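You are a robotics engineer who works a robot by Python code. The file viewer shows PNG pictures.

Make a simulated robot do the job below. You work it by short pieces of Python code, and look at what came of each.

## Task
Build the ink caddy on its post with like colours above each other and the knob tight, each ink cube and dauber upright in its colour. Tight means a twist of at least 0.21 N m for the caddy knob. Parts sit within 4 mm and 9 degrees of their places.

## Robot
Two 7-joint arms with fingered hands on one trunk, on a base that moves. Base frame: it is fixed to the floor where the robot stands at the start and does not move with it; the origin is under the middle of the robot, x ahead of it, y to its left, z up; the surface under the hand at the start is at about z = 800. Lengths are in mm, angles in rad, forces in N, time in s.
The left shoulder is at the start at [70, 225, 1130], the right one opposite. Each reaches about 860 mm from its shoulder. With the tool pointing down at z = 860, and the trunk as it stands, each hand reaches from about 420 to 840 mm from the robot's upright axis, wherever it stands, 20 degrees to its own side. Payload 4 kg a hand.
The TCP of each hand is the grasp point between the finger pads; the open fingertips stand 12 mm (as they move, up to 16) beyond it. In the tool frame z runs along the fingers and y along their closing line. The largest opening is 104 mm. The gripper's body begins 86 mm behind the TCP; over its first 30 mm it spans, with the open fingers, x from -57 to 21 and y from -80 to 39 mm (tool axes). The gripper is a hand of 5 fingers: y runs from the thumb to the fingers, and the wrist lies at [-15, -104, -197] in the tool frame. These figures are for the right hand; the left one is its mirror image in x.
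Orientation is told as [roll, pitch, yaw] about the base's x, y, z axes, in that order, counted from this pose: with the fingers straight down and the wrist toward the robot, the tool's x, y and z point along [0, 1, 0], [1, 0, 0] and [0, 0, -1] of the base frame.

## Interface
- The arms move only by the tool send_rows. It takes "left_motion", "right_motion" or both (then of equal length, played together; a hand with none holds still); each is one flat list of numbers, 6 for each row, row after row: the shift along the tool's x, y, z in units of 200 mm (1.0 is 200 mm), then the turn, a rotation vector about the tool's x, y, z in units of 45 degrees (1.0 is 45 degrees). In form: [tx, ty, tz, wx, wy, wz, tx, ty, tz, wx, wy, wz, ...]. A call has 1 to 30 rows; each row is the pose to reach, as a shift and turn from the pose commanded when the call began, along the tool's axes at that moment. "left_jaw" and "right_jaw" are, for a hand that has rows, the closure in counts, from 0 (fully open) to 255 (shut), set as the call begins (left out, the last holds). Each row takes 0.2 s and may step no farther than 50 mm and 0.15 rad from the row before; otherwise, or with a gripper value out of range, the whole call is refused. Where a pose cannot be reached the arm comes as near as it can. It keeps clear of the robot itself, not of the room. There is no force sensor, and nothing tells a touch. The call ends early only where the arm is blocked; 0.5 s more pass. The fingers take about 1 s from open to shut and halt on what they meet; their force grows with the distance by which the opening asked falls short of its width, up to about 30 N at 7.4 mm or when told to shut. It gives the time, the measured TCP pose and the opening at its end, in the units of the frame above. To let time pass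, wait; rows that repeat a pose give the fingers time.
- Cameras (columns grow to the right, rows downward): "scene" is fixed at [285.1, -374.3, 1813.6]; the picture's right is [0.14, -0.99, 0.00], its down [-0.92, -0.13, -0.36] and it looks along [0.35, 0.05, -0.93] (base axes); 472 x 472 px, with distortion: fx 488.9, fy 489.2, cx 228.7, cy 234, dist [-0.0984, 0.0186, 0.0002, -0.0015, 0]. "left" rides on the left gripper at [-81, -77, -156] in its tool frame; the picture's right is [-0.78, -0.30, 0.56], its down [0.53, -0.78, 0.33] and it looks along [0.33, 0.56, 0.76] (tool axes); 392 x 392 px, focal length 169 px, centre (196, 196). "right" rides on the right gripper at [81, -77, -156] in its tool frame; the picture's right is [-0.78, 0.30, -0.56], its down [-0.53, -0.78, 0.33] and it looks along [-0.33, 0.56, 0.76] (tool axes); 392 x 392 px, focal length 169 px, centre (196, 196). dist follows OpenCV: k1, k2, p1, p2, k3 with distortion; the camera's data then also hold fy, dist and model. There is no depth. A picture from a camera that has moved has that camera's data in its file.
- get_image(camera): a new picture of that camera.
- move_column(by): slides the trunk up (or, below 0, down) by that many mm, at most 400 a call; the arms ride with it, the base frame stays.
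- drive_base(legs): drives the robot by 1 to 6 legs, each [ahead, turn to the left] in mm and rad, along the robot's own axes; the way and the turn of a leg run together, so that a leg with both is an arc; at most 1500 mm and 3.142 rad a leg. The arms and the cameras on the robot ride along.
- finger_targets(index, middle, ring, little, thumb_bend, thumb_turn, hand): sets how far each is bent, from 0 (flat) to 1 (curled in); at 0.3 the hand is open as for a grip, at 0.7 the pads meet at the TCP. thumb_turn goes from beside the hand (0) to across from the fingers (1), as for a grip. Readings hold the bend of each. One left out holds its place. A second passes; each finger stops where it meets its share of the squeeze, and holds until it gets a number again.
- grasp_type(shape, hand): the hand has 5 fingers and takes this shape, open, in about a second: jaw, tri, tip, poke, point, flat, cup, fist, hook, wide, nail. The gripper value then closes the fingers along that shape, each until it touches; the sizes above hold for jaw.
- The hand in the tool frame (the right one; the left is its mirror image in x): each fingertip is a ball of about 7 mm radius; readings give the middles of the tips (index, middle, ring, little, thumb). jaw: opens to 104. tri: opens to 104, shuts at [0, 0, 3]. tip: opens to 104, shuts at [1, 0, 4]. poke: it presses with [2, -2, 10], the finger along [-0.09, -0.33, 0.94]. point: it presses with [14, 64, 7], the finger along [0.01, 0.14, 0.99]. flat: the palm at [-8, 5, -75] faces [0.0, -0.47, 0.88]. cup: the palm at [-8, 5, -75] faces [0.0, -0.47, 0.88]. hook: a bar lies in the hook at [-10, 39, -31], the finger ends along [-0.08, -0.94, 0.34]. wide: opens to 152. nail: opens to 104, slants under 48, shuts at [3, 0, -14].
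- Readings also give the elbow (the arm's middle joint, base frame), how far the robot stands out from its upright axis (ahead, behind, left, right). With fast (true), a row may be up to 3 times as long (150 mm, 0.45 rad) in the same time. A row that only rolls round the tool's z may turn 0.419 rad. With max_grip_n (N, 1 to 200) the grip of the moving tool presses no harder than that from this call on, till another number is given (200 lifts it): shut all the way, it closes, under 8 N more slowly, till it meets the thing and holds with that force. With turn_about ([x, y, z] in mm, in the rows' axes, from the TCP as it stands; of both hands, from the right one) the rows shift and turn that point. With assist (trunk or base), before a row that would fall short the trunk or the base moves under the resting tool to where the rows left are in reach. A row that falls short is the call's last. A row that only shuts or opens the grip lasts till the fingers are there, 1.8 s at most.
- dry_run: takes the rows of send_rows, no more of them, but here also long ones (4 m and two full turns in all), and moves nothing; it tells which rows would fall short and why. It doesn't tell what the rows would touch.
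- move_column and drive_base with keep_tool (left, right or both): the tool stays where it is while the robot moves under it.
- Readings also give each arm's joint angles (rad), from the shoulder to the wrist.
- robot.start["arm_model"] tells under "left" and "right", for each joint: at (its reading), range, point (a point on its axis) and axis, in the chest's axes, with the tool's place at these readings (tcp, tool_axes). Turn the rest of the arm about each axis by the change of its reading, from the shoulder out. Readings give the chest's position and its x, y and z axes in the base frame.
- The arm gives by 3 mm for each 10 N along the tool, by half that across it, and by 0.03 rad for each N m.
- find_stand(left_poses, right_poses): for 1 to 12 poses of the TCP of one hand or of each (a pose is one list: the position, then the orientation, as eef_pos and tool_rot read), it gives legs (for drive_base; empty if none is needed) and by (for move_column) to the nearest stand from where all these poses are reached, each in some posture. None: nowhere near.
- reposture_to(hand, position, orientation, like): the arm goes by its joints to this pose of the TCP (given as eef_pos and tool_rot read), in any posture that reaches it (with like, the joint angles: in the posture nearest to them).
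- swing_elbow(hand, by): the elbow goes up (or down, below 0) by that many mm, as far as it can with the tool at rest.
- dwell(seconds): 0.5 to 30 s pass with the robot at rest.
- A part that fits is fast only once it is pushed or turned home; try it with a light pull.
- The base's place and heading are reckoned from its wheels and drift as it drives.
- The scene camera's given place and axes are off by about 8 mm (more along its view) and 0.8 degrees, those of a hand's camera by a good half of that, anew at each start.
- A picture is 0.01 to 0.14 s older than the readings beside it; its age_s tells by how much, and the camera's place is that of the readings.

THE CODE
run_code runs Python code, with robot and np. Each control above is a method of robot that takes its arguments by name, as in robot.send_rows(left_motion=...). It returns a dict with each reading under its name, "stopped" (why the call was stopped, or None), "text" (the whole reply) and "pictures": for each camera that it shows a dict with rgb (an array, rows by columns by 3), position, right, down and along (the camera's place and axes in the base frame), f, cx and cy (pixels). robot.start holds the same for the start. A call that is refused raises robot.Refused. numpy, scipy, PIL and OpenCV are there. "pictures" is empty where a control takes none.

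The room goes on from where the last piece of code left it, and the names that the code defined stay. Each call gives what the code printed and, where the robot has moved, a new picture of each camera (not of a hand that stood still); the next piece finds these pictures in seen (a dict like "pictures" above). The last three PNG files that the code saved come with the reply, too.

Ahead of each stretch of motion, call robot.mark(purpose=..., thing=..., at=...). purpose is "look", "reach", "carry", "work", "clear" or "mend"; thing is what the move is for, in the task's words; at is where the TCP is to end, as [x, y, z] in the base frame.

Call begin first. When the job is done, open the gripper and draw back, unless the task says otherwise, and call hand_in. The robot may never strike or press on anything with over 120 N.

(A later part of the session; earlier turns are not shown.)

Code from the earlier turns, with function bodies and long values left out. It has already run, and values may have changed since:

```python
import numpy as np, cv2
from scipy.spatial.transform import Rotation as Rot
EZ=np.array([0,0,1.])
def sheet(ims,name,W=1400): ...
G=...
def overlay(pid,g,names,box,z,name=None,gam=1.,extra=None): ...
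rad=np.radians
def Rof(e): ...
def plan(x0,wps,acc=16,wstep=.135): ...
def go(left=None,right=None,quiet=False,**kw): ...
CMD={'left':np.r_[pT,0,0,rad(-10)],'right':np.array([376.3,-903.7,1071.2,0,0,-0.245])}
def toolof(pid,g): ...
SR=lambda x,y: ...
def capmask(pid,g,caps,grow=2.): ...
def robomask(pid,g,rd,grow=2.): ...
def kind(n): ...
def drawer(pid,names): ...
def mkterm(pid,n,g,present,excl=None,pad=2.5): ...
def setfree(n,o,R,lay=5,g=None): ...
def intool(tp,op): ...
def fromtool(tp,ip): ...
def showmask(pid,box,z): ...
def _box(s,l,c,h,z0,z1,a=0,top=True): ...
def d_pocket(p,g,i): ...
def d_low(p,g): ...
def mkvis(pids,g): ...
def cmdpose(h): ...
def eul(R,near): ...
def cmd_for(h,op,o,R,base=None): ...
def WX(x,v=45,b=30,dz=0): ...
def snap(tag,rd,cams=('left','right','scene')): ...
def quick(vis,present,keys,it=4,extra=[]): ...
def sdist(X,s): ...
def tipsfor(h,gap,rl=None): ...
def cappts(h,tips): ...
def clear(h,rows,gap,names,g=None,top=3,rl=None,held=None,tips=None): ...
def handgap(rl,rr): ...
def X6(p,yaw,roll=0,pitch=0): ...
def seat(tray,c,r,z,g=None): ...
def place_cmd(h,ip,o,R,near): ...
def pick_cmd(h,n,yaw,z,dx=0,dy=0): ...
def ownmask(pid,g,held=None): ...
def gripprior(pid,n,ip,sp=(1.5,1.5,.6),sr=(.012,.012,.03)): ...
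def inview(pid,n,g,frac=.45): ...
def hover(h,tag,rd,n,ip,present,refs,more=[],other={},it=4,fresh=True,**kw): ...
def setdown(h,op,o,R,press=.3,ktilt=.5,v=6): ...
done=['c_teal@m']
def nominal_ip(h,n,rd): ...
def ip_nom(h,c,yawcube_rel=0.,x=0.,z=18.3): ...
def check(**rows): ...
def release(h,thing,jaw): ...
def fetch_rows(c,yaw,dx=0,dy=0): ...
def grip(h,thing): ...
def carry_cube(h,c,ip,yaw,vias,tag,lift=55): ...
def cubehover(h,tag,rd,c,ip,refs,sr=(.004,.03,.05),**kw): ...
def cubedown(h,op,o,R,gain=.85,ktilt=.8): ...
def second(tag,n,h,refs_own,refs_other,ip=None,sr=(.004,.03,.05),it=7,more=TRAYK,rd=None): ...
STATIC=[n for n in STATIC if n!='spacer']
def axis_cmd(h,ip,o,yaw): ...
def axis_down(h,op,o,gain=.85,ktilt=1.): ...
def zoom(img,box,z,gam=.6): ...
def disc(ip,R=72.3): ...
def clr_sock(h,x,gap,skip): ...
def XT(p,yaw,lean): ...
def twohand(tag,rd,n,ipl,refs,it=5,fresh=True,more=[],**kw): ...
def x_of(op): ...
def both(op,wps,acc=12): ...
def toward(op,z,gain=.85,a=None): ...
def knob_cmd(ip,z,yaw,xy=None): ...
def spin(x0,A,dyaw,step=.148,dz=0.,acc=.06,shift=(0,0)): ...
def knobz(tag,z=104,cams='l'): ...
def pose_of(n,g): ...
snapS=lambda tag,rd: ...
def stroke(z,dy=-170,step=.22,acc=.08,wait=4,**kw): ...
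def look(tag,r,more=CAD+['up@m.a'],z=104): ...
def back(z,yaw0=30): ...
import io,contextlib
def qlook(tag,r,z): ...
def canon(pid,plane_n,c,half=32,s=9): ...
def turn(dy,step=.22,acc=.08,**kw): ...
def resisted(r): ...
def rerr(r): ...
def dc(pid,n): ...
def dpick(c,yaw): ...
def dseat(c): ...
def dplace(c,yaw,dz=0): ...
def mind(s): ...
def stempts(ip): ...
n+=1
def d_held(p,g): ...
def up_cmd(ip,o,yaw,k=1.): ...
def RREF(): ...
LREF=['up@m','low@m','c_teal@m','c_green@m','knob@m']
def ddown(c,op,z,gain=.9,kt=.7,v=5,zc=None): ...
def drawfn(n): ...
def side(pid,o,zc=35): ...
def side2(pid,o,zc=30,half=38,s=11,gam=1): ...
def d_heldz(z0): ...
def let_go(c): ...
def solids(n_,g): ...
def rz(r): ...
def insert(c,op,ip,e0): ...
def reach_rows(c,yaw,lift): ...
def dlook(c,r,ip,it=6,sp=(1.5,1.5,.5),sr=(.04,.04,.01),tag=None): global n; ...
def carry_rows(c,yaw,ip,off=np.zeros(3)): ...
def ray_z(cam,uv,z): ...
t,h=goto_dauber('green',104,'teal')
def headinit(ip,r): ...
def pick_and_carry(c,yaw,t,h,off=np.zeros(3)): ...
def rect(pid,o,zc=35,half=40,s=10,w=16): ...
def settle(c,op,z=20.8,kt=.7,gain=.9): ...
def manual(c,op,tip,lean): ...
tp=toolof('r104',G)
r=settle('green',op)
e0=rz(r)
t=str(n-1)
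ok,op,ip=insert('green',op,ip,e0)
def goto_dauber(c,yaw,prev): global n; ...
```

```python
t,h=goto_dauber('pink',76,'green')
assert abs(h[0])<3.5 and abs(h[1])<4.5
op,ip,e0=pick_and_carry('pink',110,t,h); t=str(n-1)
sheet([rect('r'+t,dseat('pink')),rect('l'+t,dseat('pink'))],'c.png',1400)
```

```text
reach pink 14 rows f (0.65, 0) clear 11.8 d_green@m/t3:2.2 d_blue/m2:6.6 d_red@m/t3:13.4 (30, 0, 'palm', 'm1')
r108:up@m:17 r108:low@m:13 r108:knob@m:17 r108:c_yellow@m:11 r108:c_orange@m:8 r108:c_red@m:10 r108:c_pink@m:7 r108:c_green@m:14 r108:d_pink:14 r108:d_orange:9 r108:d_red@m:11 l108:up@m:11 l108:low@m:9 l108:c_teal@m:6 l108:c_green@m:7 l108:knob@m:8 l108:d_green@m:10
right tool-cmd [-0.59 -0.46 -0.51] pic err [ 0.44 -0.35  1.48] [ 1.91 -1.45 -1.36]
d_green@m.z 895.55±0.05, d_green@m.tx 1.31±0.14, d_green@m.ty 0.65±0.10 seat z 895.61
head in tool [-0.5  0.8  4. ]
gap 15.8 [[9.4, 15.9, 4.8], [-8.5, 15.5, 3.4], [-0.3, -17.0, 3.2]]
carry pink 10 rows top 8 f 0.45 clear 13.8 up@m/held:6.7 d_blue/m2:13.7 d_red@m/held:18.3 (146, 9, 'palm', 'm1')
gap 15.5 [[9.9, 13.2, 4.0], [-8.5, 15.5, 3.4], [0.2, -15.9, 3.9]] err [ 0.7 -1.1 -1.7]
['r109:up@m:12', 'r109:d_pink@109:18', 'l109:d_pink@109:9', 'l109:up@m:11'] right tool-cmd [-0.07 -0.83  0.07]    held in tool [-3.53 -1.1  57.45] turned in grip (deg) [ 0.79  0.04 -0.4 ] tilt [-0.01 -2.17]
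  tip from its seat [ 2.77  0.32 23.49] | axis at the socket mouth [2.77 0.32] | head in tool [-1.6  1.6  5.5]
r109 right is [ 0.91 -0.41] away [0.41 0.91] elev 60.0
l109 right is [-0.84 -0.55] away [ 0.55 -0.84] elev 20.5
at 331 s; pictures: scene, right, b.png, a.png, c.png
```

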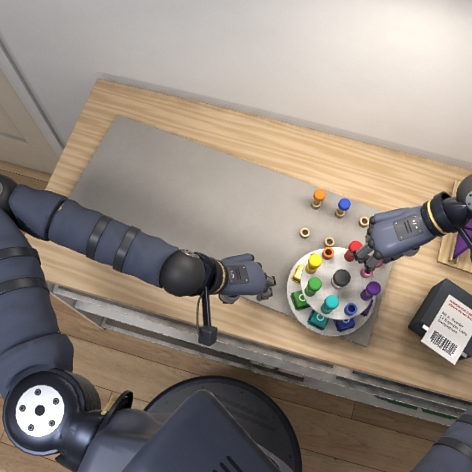

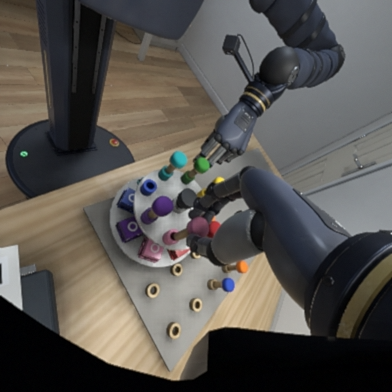

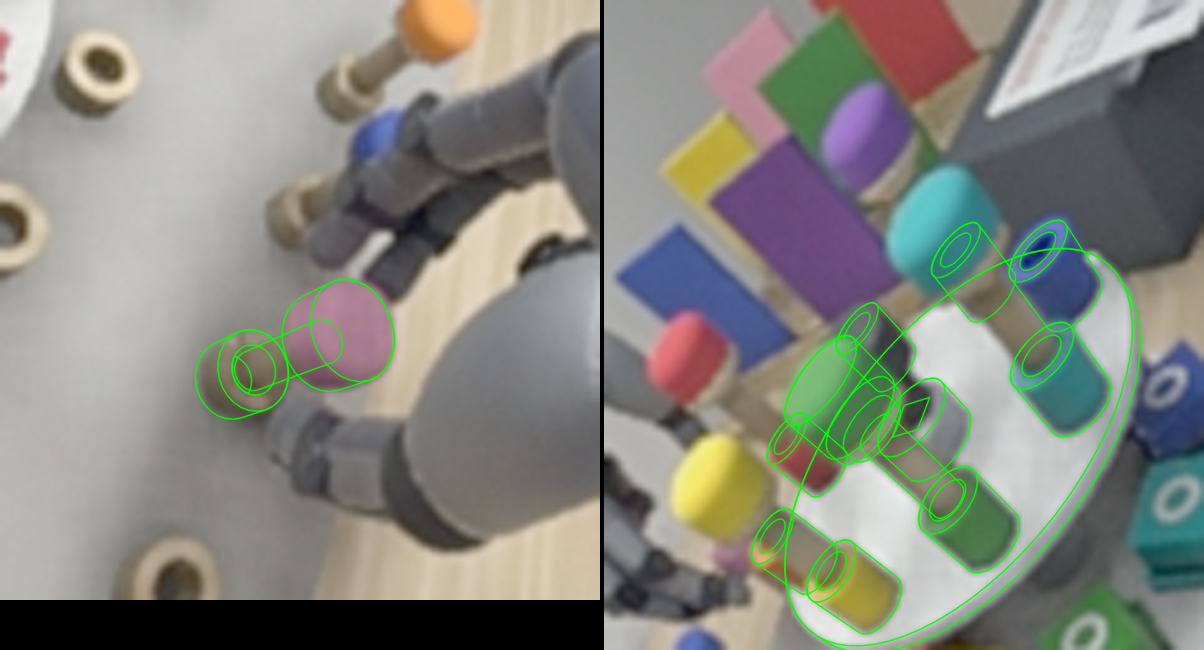

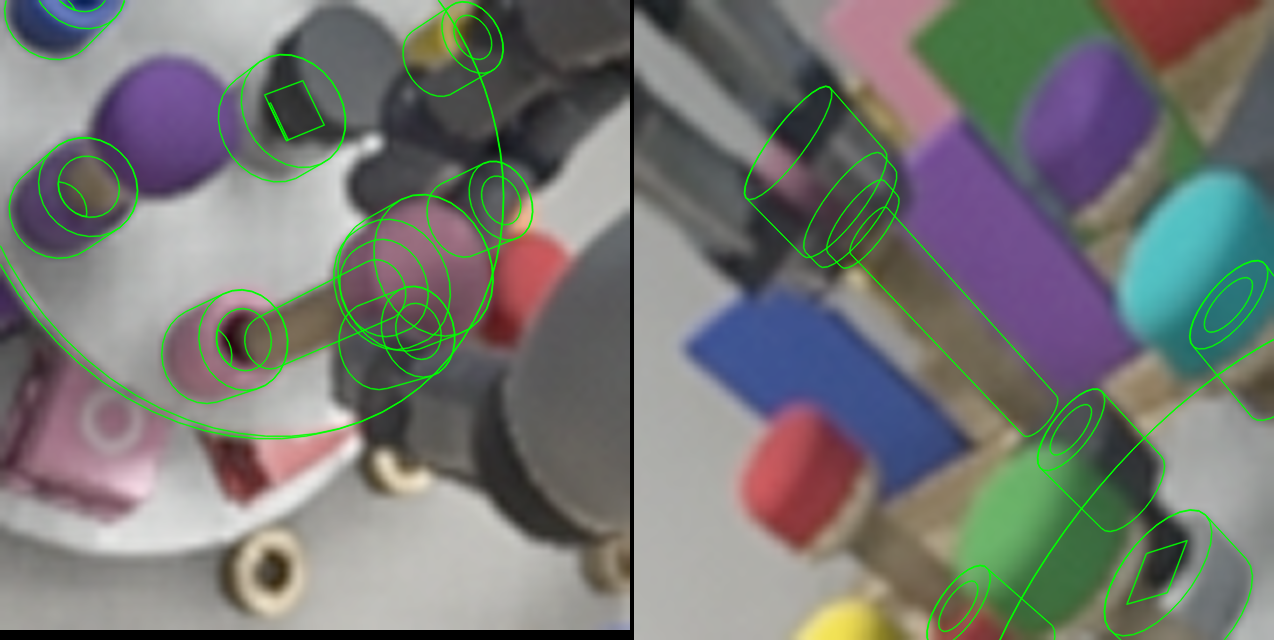

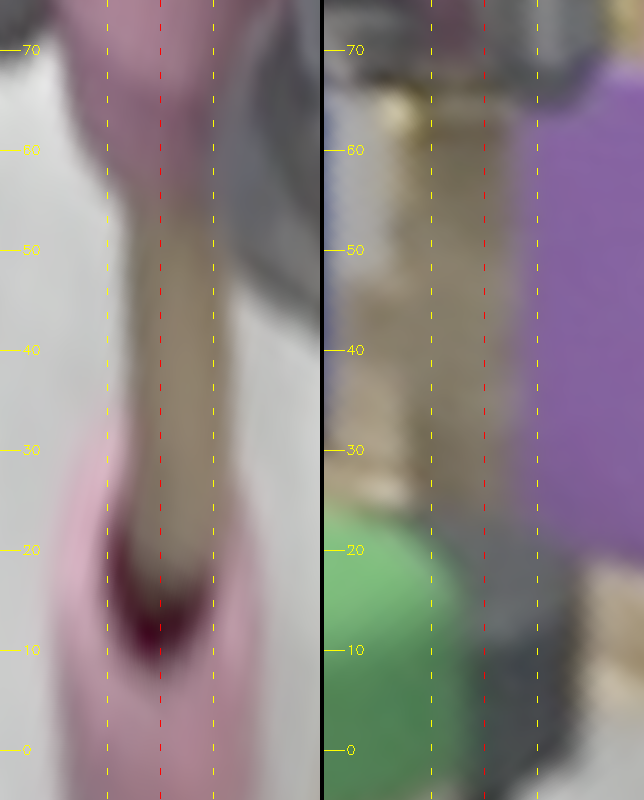

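```python
op=manual('pink',op,[2.4,0,23.5],[-1,0])
check(right=ddown('pink',op,0)); print(clear('right',ddown('pink',op,0)[-1],31,STATIC+done))
ok,op,ip=insert('pink',op,ip,e0); print(ok); t=str(n-1)
sheet([rect('r'+t,dseat('pink')),rect('l'+t,dseat('pink'))],'c.png',1400)
```

```text
d_red@m/m2:12.6 d_purple@m/i3:15.3 knob@m/i3:19.0
err [-0.   1.6  0.2] gap 15.5
['r110:up@m:12', 'r110:d_pink@110:17', 'l110:d_pink@110:11', 'l110:up@m:11'] right tool-cmd [-0.62  0.13  0.09]    held in tool [-3.25 -1.58 57.79] turned in grip (deg) [ 1.23  0.22 -0.09] tilt [-1.37 -1.74]
  tip from its seat [ 0.02  0.62 12.14] | axis at the socket mouth [-0.15  0.75] | head in tool [-1.5  2.2  6. ]
err [-1.5 -1.   2.2]
['r111:up@m:14', 'r111:d_pink@111:26', 'l111:d_pink@111:8', 'l111:up@m:9'] right tool-cmd [-1.51 -1.84  1.49]    held in tool [-4.67 -0.99 56.45] turned in grip (deg) [ 0.09 -0.67 -0.19] tilt [-0.07 -3.14]
  tip from its seat [ 0.24 -0.71  2.93] | axis at the socket mouth [-0.58 -0.69] | head in tool [-0.9  2.5  4.7]
True
r111 right is [ 0.92 -0.4 ] away [0.4  0.92] elev 57.1
l111 right is [-0.84 -0.55] away [ 0.55 -0.84] elev 20.5
at 334 s; pictures: scene, right, a.png, c.png
```

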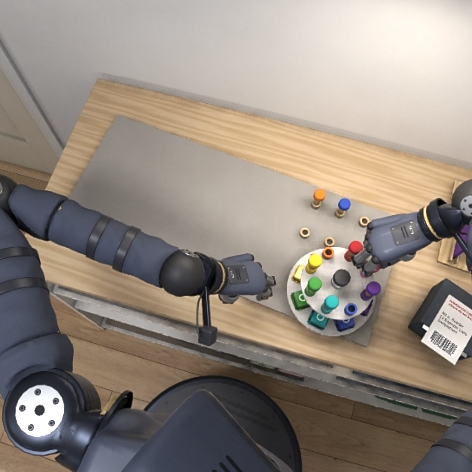

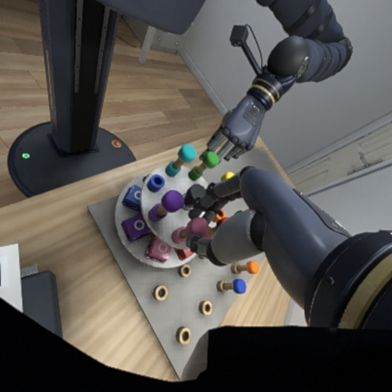

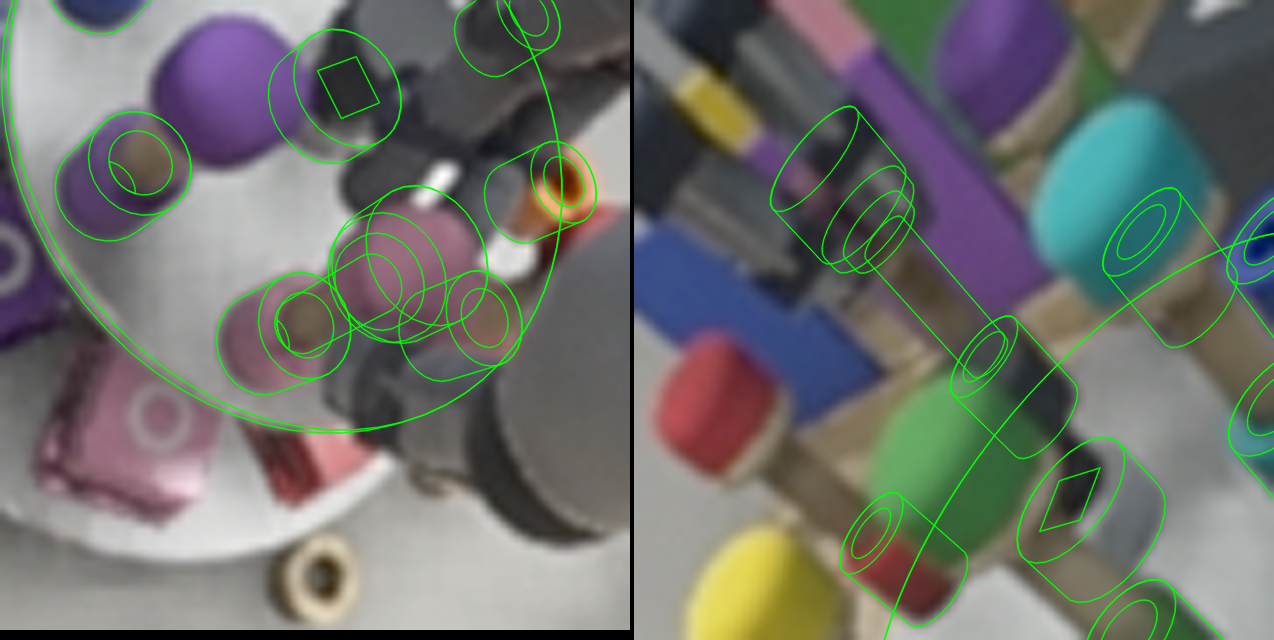

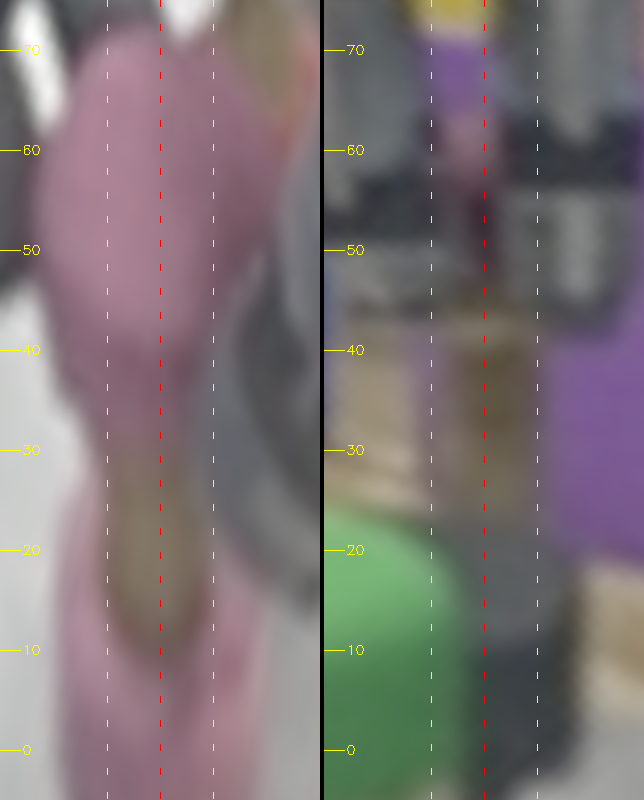

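```python
DZ=55.3
let_go('pink'); t,h=goto_dauber('blue',30,'pink')
assert abs(h[0])<3.5 and abs(h[1])<4.5
op,ip,e0=pick_and_carry('blue',30,t,h); t=str(n-1)
sheet([rect('r'+t,dseat('blue')),rect('l'+t,dseat('blue'))],'c.png',1400)
```

```text
reach blue 20 rows f (0.35, 0) clear 14.0 d_pink@m/m3:4.2 d_orange/i2:10.8 d_red@m/m3:13.0 (135, 19, 'palm', 'cam')
r112:c_orange@m:35 r112:c_red@m:39 r112:d_blue:10 r112:d_orange:8 l112:up@m:11 l112:low@m:10 l112:c_teal@m:6 l112:c_green@m:7 l112:knob@m:9 l112:d_pink@m:10
right tool-cmd [ 0.19 -0.09  0.  ] pic err [ 0.38 -0.14 -0.27] [1.38 4.69 1.71]
d_pink@m.z 896.28±0.19, d_pink@m.tx -3.68±0.49, d_pink@m.ty -2.75±0.35 seat z 895.06
head in tool [0.2 0.1 3.8]
gap 17.7 [[9.0, 15.4, 3.5], [-9.8, 15.1, 3.0], [-0.3, -16.4, 2.8]]
carry blue 15 rows top 52 f 0.3 clear 14.6 up@m/held:6.9 d_orange/i2:14.0 d_red@m/held:14.7 (128, 14, 'm1', 'i2')
gap 16.6 [[9.0, 15.4, 3.5], [-9.8, 15.1, 3.0], [-0.3, -16.4, 2.8]] err [-1.4  0.1  0.2]
['r113:up@m:13', 'r113:d_blue@113:12', 'l113:d_blue@113:9', 'l113:up@m:11'] right tool-cmd [-1.43  0.47  0.08]    held in tool [-1.6  -2.13 54.91] turned in grip (deg) [ 0.4   0.05 -0.09] tilt [-3.29  0.87]
  tip from its seat [-1.33 -1.27 25.61] | axis at the socket mouth [-1.33 -1.27] | head in tool [0.8 1.7 3.1]
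r113 right is [-0.25 -0.97] away [ 0.97 -0.25] elev 60.2
l113 right is [-0.93 -0.37] away [ 0.37 -0.93] elev 24.6
at 345 s; pictures: scene, right, b.png, a.png, c.png
```

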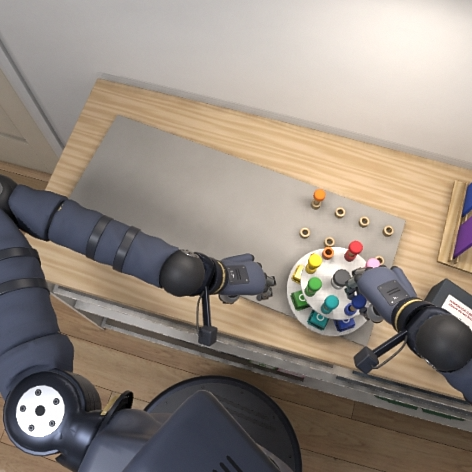

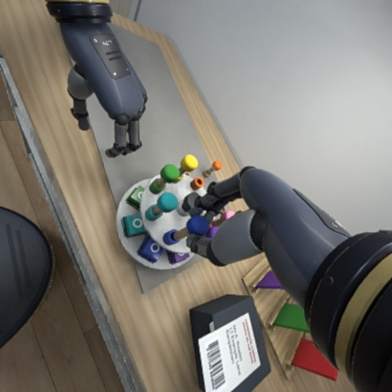

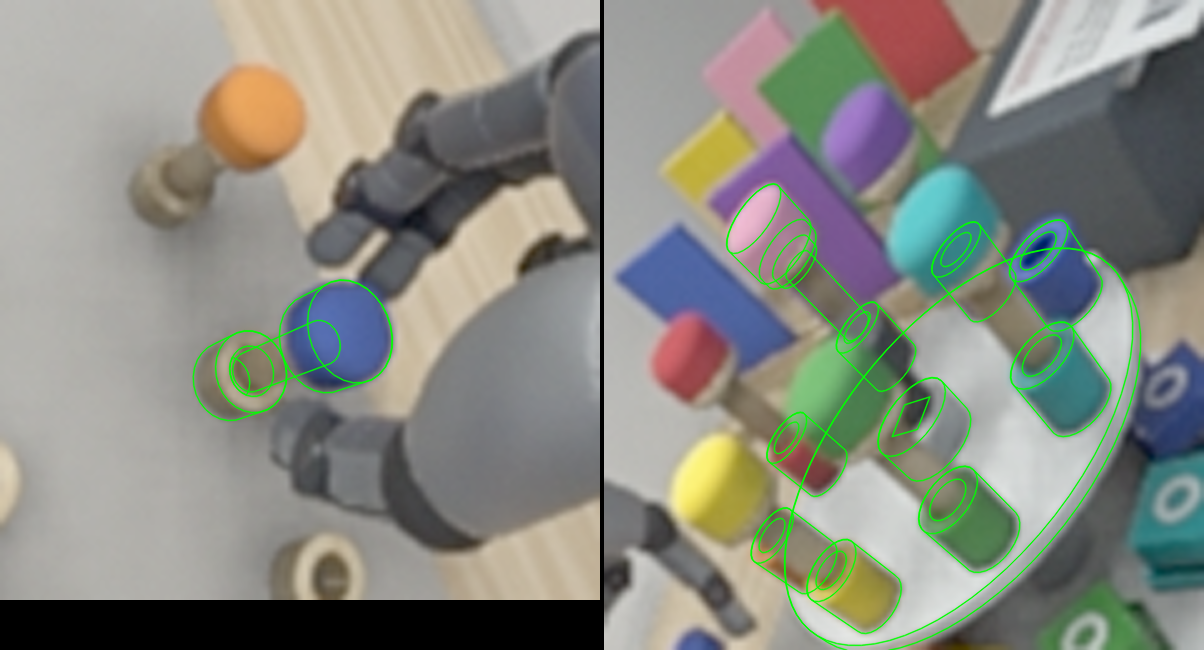

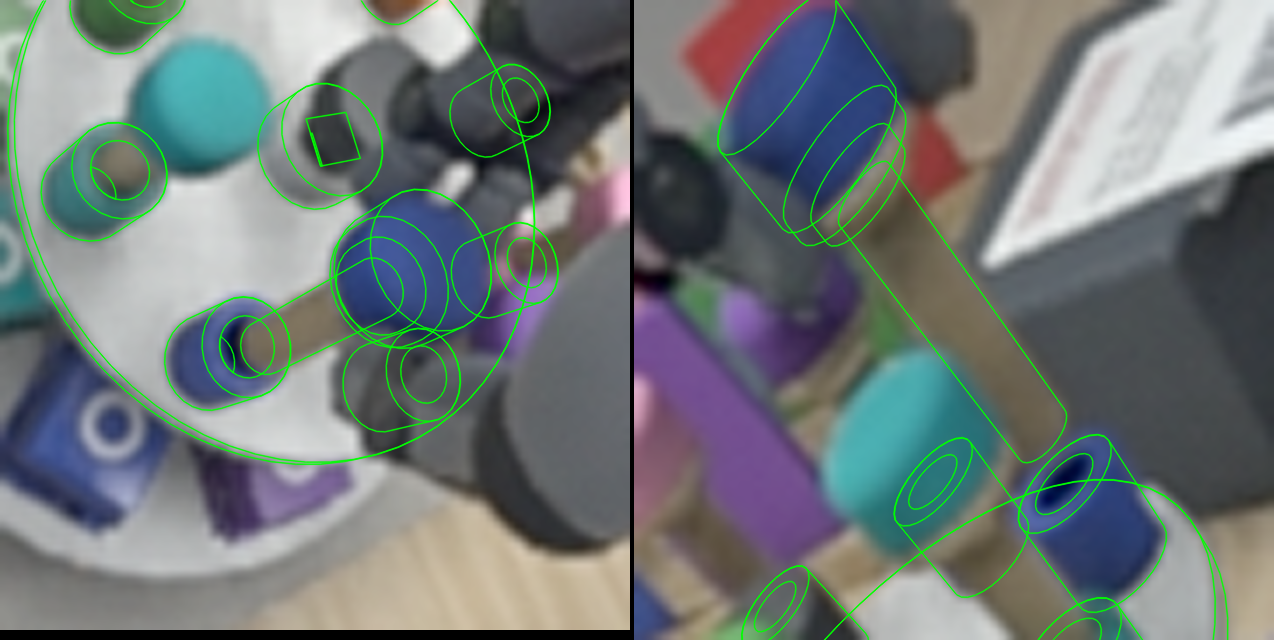

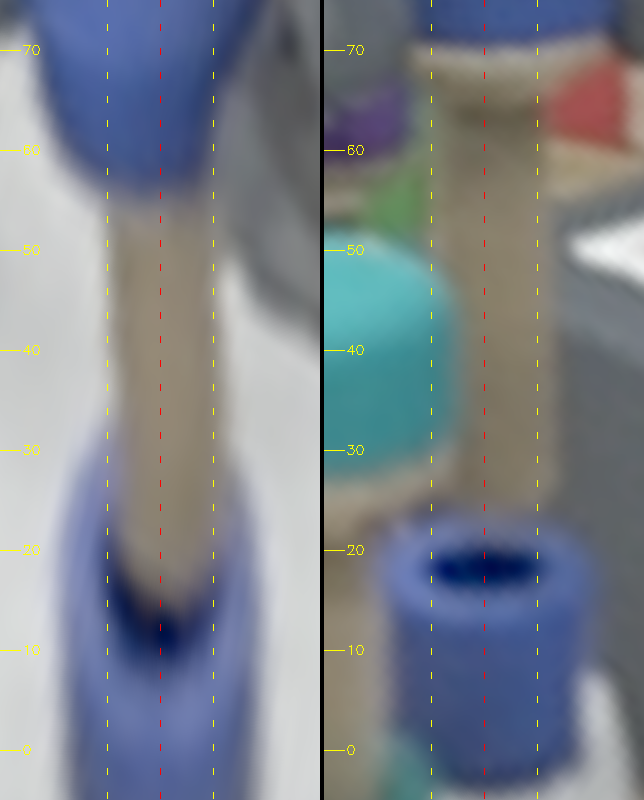

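```python
check(right=ddown('blue',op,0)); print(clear('right',ddown('blue',op,0)[-1],31,STATIC+done))
ok,op,ip=insert('blue',op,ip,e0); print(ok); t=str(n-1)
```

```text
d_teal@m/i2:13.1 d_purple@m/m3:14.3 knob@m/m3:18.2
err [-0.2 -0.7  5.1] gap 16.8
['r114:up@m:13', 'r114:d_blue@114:13', 'l114:d_blue@114:11', 'l114:up@m:11'] right tool-cmd [0.   0.16 5.95] pic   held in tool [-1.61 -1.54 53.92] turned in grip (deg) [-1.34 -0.25  0.3 ] tilt [-0.68 -1.43]
  tip from its seat [ 2.19 -0.34 19.4 ] | axis at the socket mouth [ 2.19 -0.34] | head in tool [1.  1.1 2.1]
NOT IN? [ 0.2  -0.61 -1.06] [ 2.19 -0.34 19.4 ]
False
at 347 s; pictures: scene, right, a.png
```

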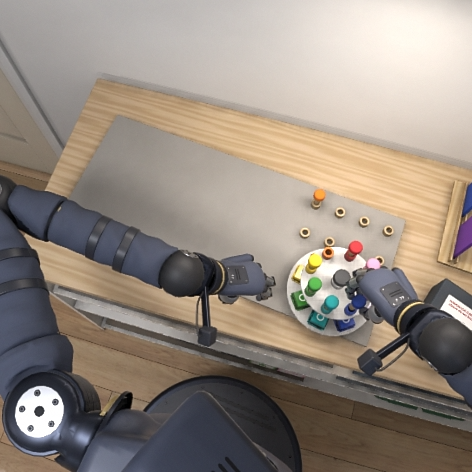

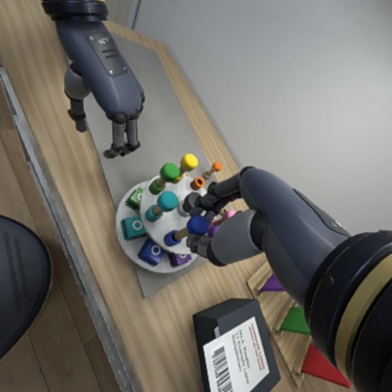

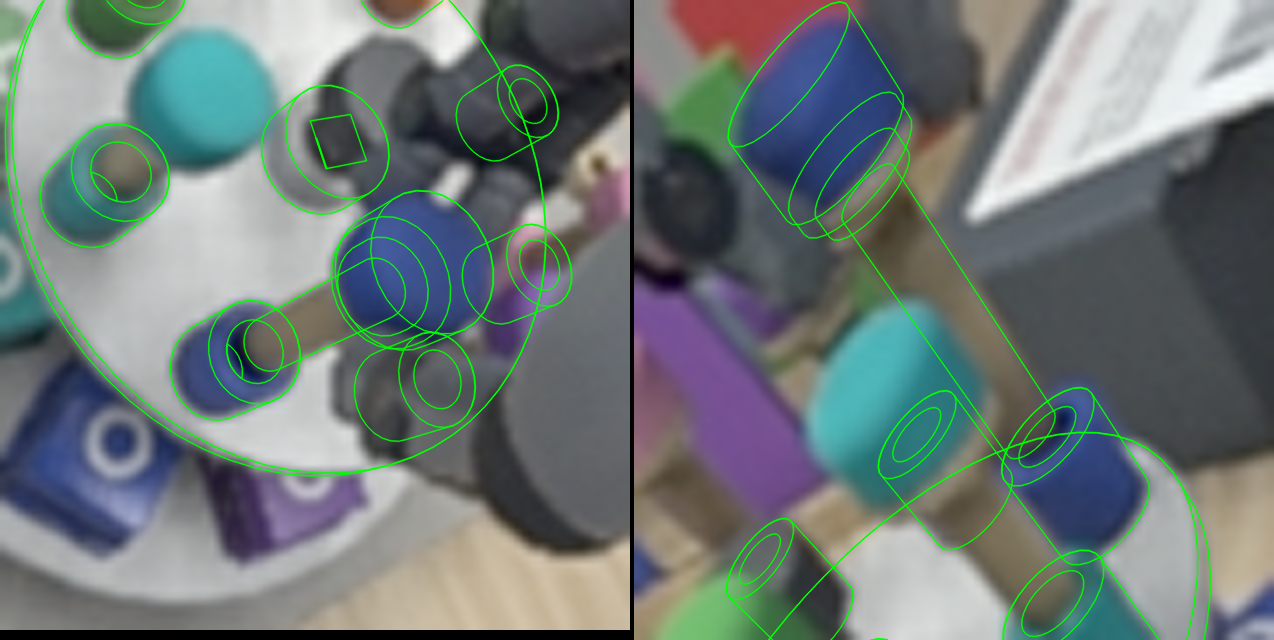

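```python
ims=[rect('r114',dseat('blue')),rect('l114',dseat('blue'))]
x=CMD['right'].copy(); a=x+[0,0,6.3,0,0,0]; b=a+[-1.7,.3,.3,0,0,0]
robot.mark(purpose='mend',thing='blue dauber',at=[float(v) for v in b[:3]-[0,0,19]])
r=go(right=np.array([x+[0,0,3.5,0,0,0],a,b]),quiet=True); e0=rz(r); print('err',(np.array(r['right_eef_pos'])-CMD['right'][:3]).round(1))
op,ip=dlook('blue',r,ip); t=str(n-1)
sheet(ims+[rect('r'+t,dseat('blue')),rect('l'+t,dseat('blue'))],'c.png',1400)
```

```text
r114 right is [-0.19 -0.98] away [ 0.98 -0.19] elev 59.4
l114 right is [-0.93 -0.38] away [ 0.38 -0.93] elev 24.6
err [-1.  -1.3  0.3]
['r115:up@m:13', 'r115:d_blue@115:15', 'l115:d_blue@115:10', 'l115:up@m:11'] right tool-cmd [-1.08 -0.67  1.05]    held in tool [-1.19 -1.67 53.73] turned in grip (deg) [ 0.16 -0.06  0.21] tilt [-0.39 -1.02]
  tip from its seat [-1.2 -0.2 21.3] | axis at the socket mouth [-1.2 -0.2] | head in tool [1.5 1.1 1.9]
r115 right is [-0.18 -0.98] away [ 0.98 -0.18] elev 59.4
l115 right is [-0.93 -0.37] away [ 0.37 -0.93] elev 24.6
at 348 s; pictures: scene, a.png, c.png
```

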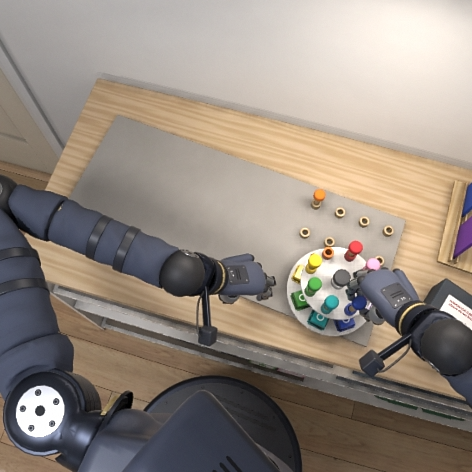

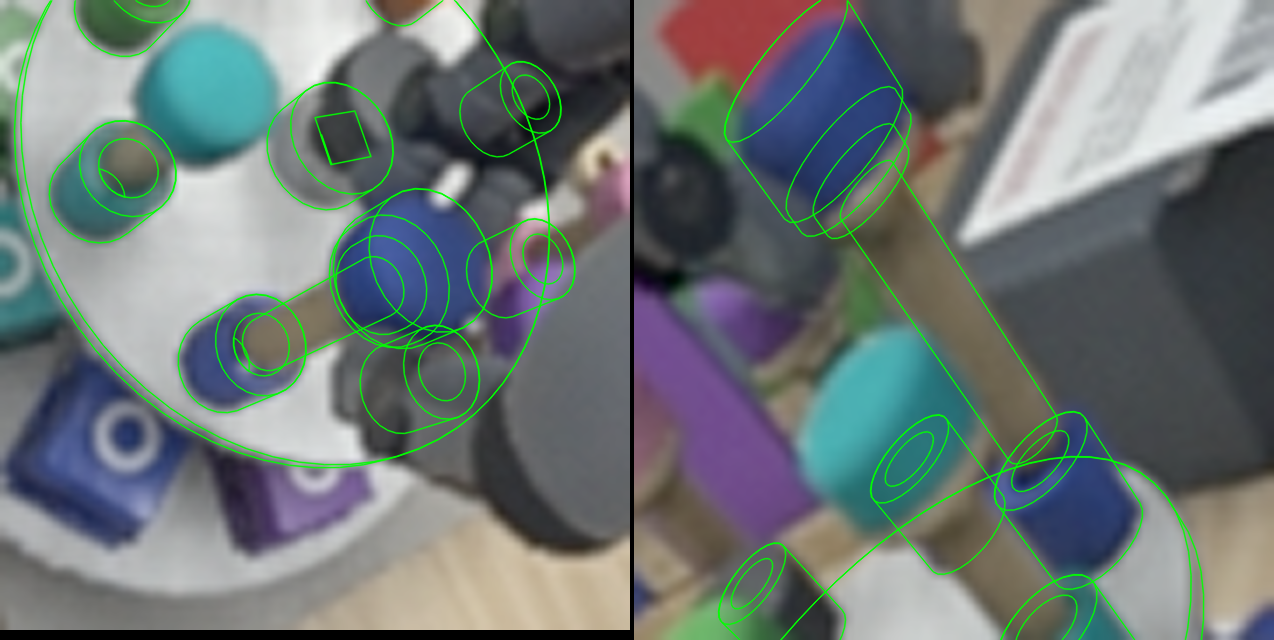

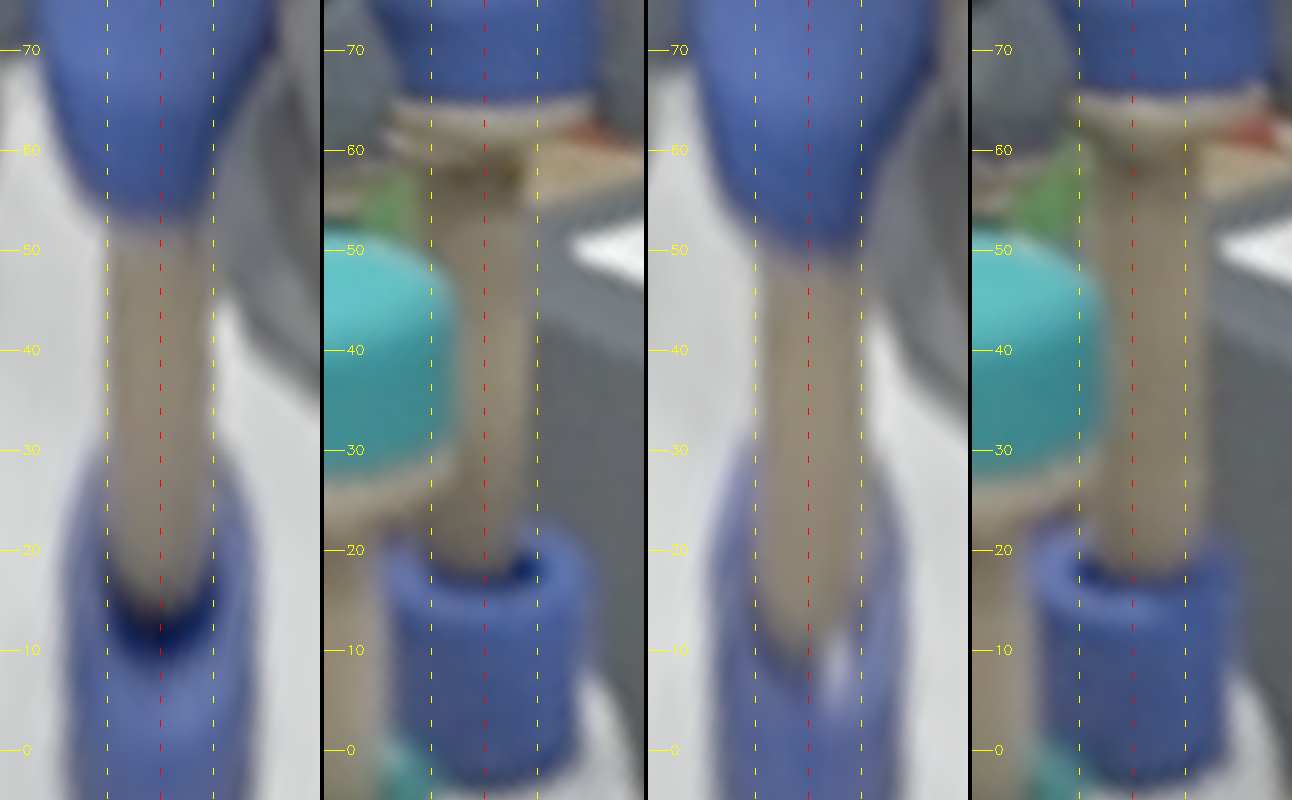

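```python
def tipnow(r,r0,tip0,ip):
    f=lambda q:np.array(q['right_eef_pos'])+Rof(np.array(q['right_tool_rot']))@ip[0]
    return tip0+f(r)-f(r0)
r0=r; tip0=np.array([-1.5,-.1,20.2])
r=go(right=(CMD['right']+[1.0,.1,-.6,0,0,0])[None],quiet=True); tp_=tipnow(r,r0,tip0,ip); print('tip by readings',tp_.round(2))
if np.linalg.norm(tp_[:2])<1.15:
    r=go(right=plan(CMD['right'],[WX(CMD['right']+[0,0,-5.5,0,0,0],3)],acc=8),quiet=True); print('tip by readings',tipnow(r,r0,tip0,ip).round(2),'err z',rz(r))
op,ip=dlook('blue',r,ip); t=str(n-1)
sheet([rect('r'+t,dseat('blue')),rect('l'+t,dseat('blue'))],'c.png',1400)
```

```text
tip by readings [ 0.9  0.7 20.1]
tip by readings [ 0.59 -0.31 13.7 ] err z -0.10409783922830229
['r116:up@m:14', 'r116:d_blue@116:18', 'l116:d_blue@116:12', 'l116:up@m:11'] right tool-cmd [ 0.04 -0.99  1.68]    held in tool [-0.7  -1.5  53.66] turned in grip (deg) [-0.21  0.36 -0.11] tilt [ 0.07 -1.03]
  tip from its seat [ 0.82  0.12 15.93] | axis at the socket mouth [0.79 0.12] | head in tool [1.7 1.1 1.8]
r116 right is [-0.18 -0.98] away [ 0.98 -0.18] elev 59.2
l116 right is [-0.93 -0.37] away [ 0.37 -0.93] elev 24.6
at 349 s; pictures: scene, right, a.png, c.png
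```

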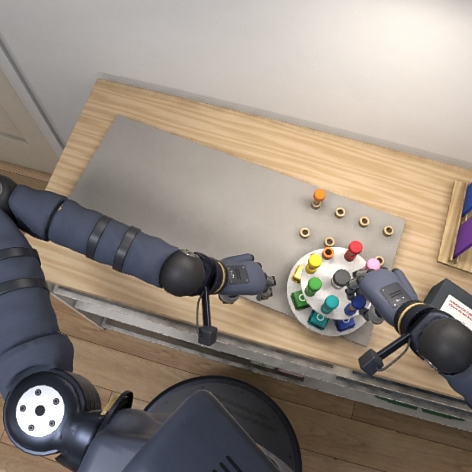

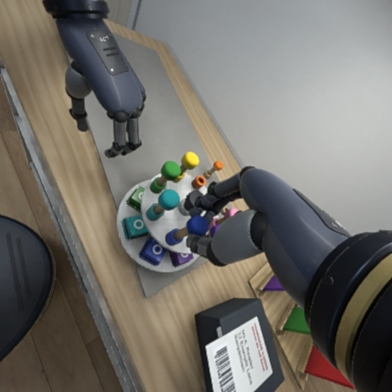

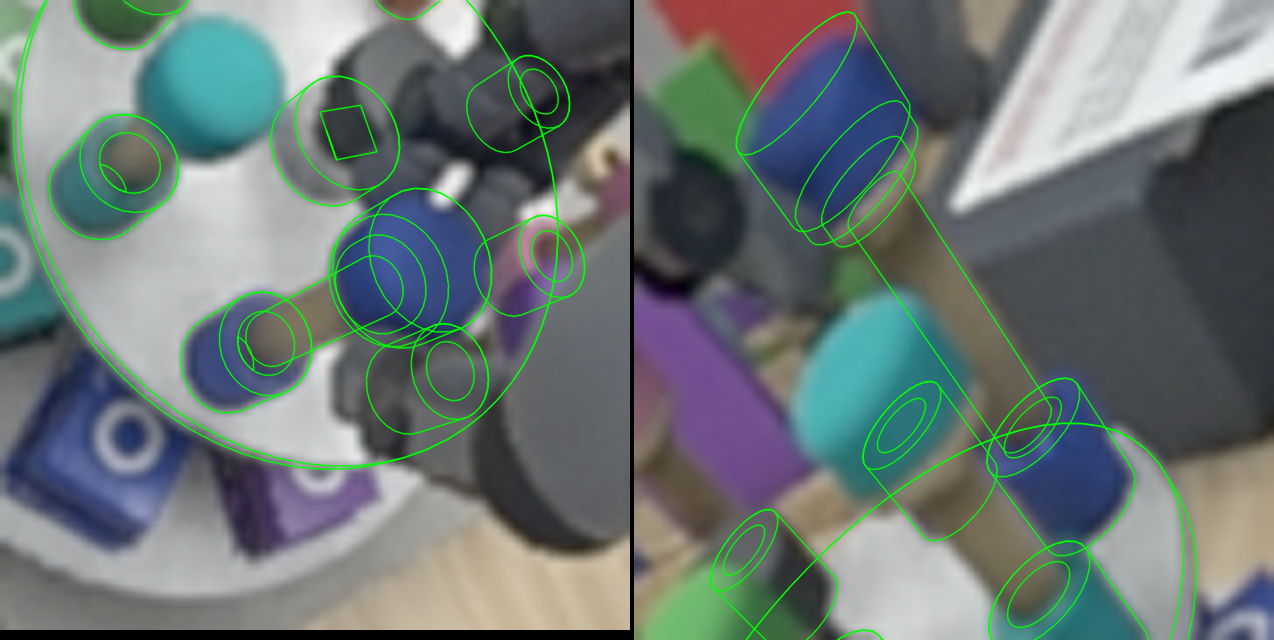

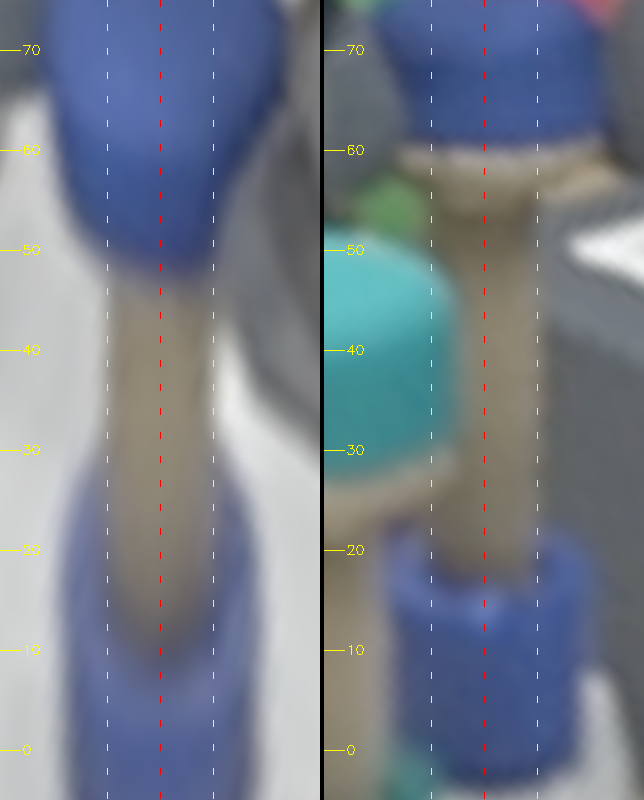

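```python
xe=CMD['right']+[-.2,0,-14.8,0,0,0]
robot.mark(purpose='carry',thing='blue dauber',at=[float(v) for v in xe[:3]])
r=go(right=plan(CMD['right'],[WX(xe,6)],acc=8),quiet=True); print('tip by readings',tipnow(r,r0,tip0,ip).round(2),'err z',rz(r))
op,ip=dlook('blue',r,ip); t=str(n-1)
sheet([rect('r'+t,dseat('blue')),rect('l'+t,dseat('blue'))],'c.png',1400)
```

```text
tip by readings [0.29 1.59 0.5 ] err z 1.4959021607716068
['r117:up@m:13', 'r117:d_blue@117:15', 'l117:d_blue@117:8', 'l117:up@m:11'] right tool-cmd [-0.08  0.6   3.43]    held in tool [-2.78 -3.02 53.62] turned in grip (deg) [0.83 0.13 0.45] tilt [-3.16  0.78]
  tip from its seat [ 0.12 -0.86  2.74] | axis at the socket mouth [ 0.33 -0.02] | head in tool [1.3 2.4 2.1]
r117 right is [-0.19 -0.98] away [ 0.98 -0.19] elev 57.4
l117 right is [-0.93 -0.37] away [ 0.37 -0.93] elev 24.6
at 350 s; pictures: scene, right, a.png, c.png
```

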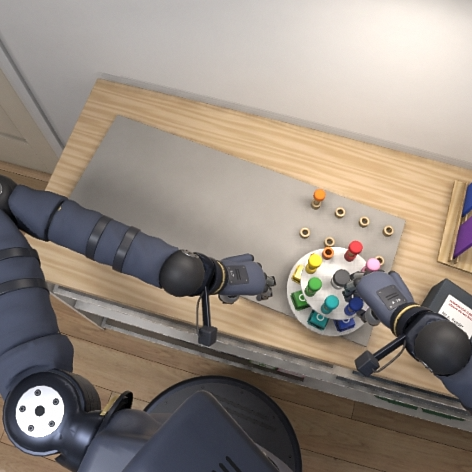

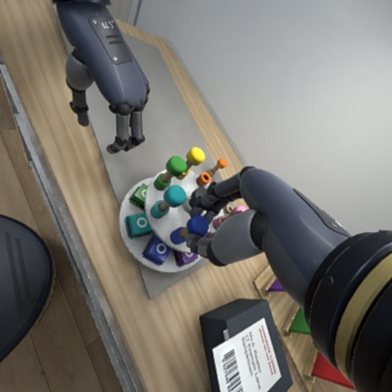

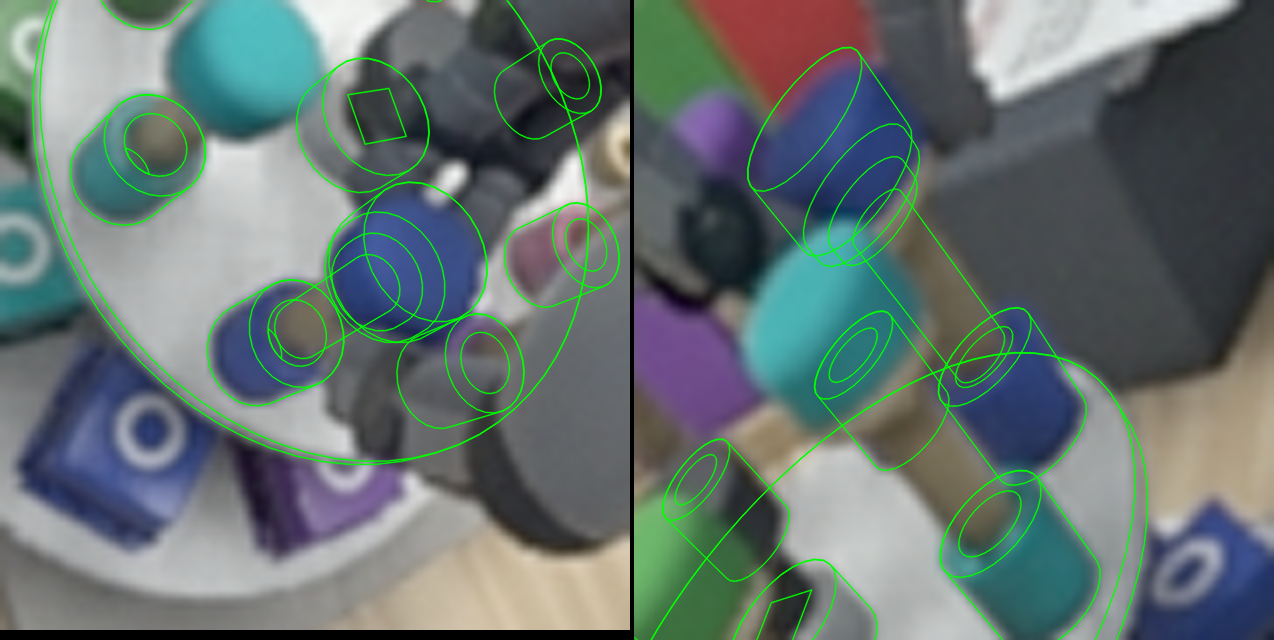

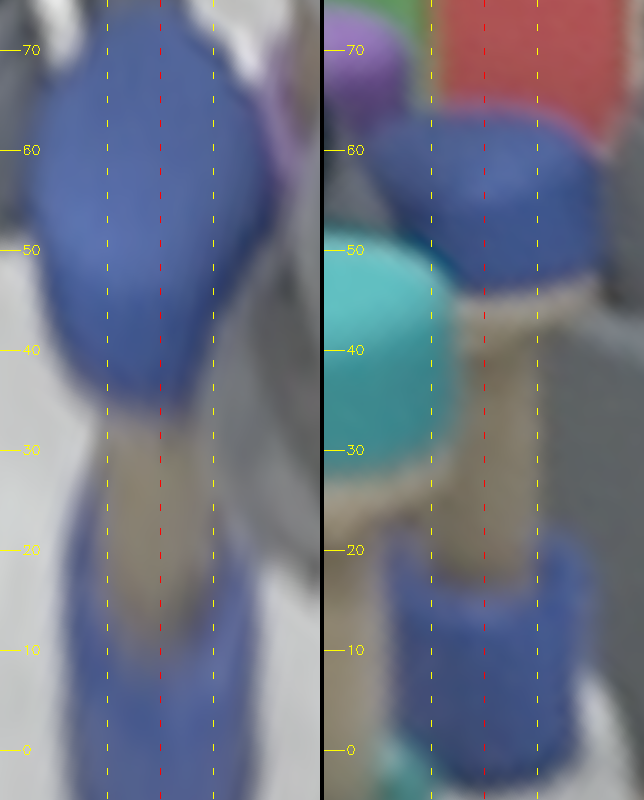

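```python
let_go('blue'); t,h=goto_dauber('orange',30,'blue')
assert abs(h[0])<3.5 and abs(h[1])<4.5
op,ip,e0=pick_and_carry('orange',30,t,h); t=str(n-1)
sheet([rect('r'+t,dseat('orange')),rect('l'+t,dseat('orange'))],'c.png',1400)
```

```text
reach orange 14 rows f (0.65, 0) clear 9.7 d_blue@m/t3:4.0 d_red@m/t3:12.7 d_teal@m/i2:13.2 (105, 13, 'palm', 'cam')
r118:c_orange@m:28 r118:d_orange:11 l118:up@m:11 l118:low@m:8 l118:c_teal@m:6 l118:c_green@m:7 l118:knob@m:8 l118:d_blue@m:12
right tool-cmd [-0.26  0.77 -0.65] pic err [0.63 0.33 0.49] [ 0.14  2.33 -0.97]
d_blue@m.z 896.60±0.21, d_blue@m.tx -1.25±0.54, d_blue@m.ty -0.85±0.27 seat z 895.23
head in tool [-0.8  0.1  3.1]
gap 17.3 [[8.6, 14.7, 3.7], [-9.3, 15.2, 3.9], [-0.3, -17.3, 3.4]]
carry orange 9 rows top 8 f 0.3 clear 14.3 up@m/held:7.1 d_red@m/held:22.4 d_yellow@m/held:23.0 (108, 0, 'palm', 'cam')
gap 17.2 [[8.6, 14.7, 3.7], [-9.4, 15.0, 3.2], [-0.3, -17.3, 3.4]] err [-0.5 -0.2  2. ]
['r119:up@m:18', 'r119:d_orange@119:17', 'l119:d_orange@119:23', 'l119:up@m:10'] right tool-cmd [-1.08 -0.72  3.16]    held in tool [-2.2  -2.34 54.18] turned in grip (deg) [ 0.89 -0.26 -0.33] tilt [-2.16  0.44]
  tip from its seat [-1.39 -1.85 27.57] | axis at the socket mouth [-1.39 -1.85] | head in tool [-0.6  0.8  2.3]
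r119 right is [-0.25 -0.97] away [ 0.97 -0.25] elev 60.1
l119 right is [-0.69 -0.72] away [ 0.72 -0.69] elev 23.2
at 359 s; pictures: scene, right, b.png, a.png, c.png
```

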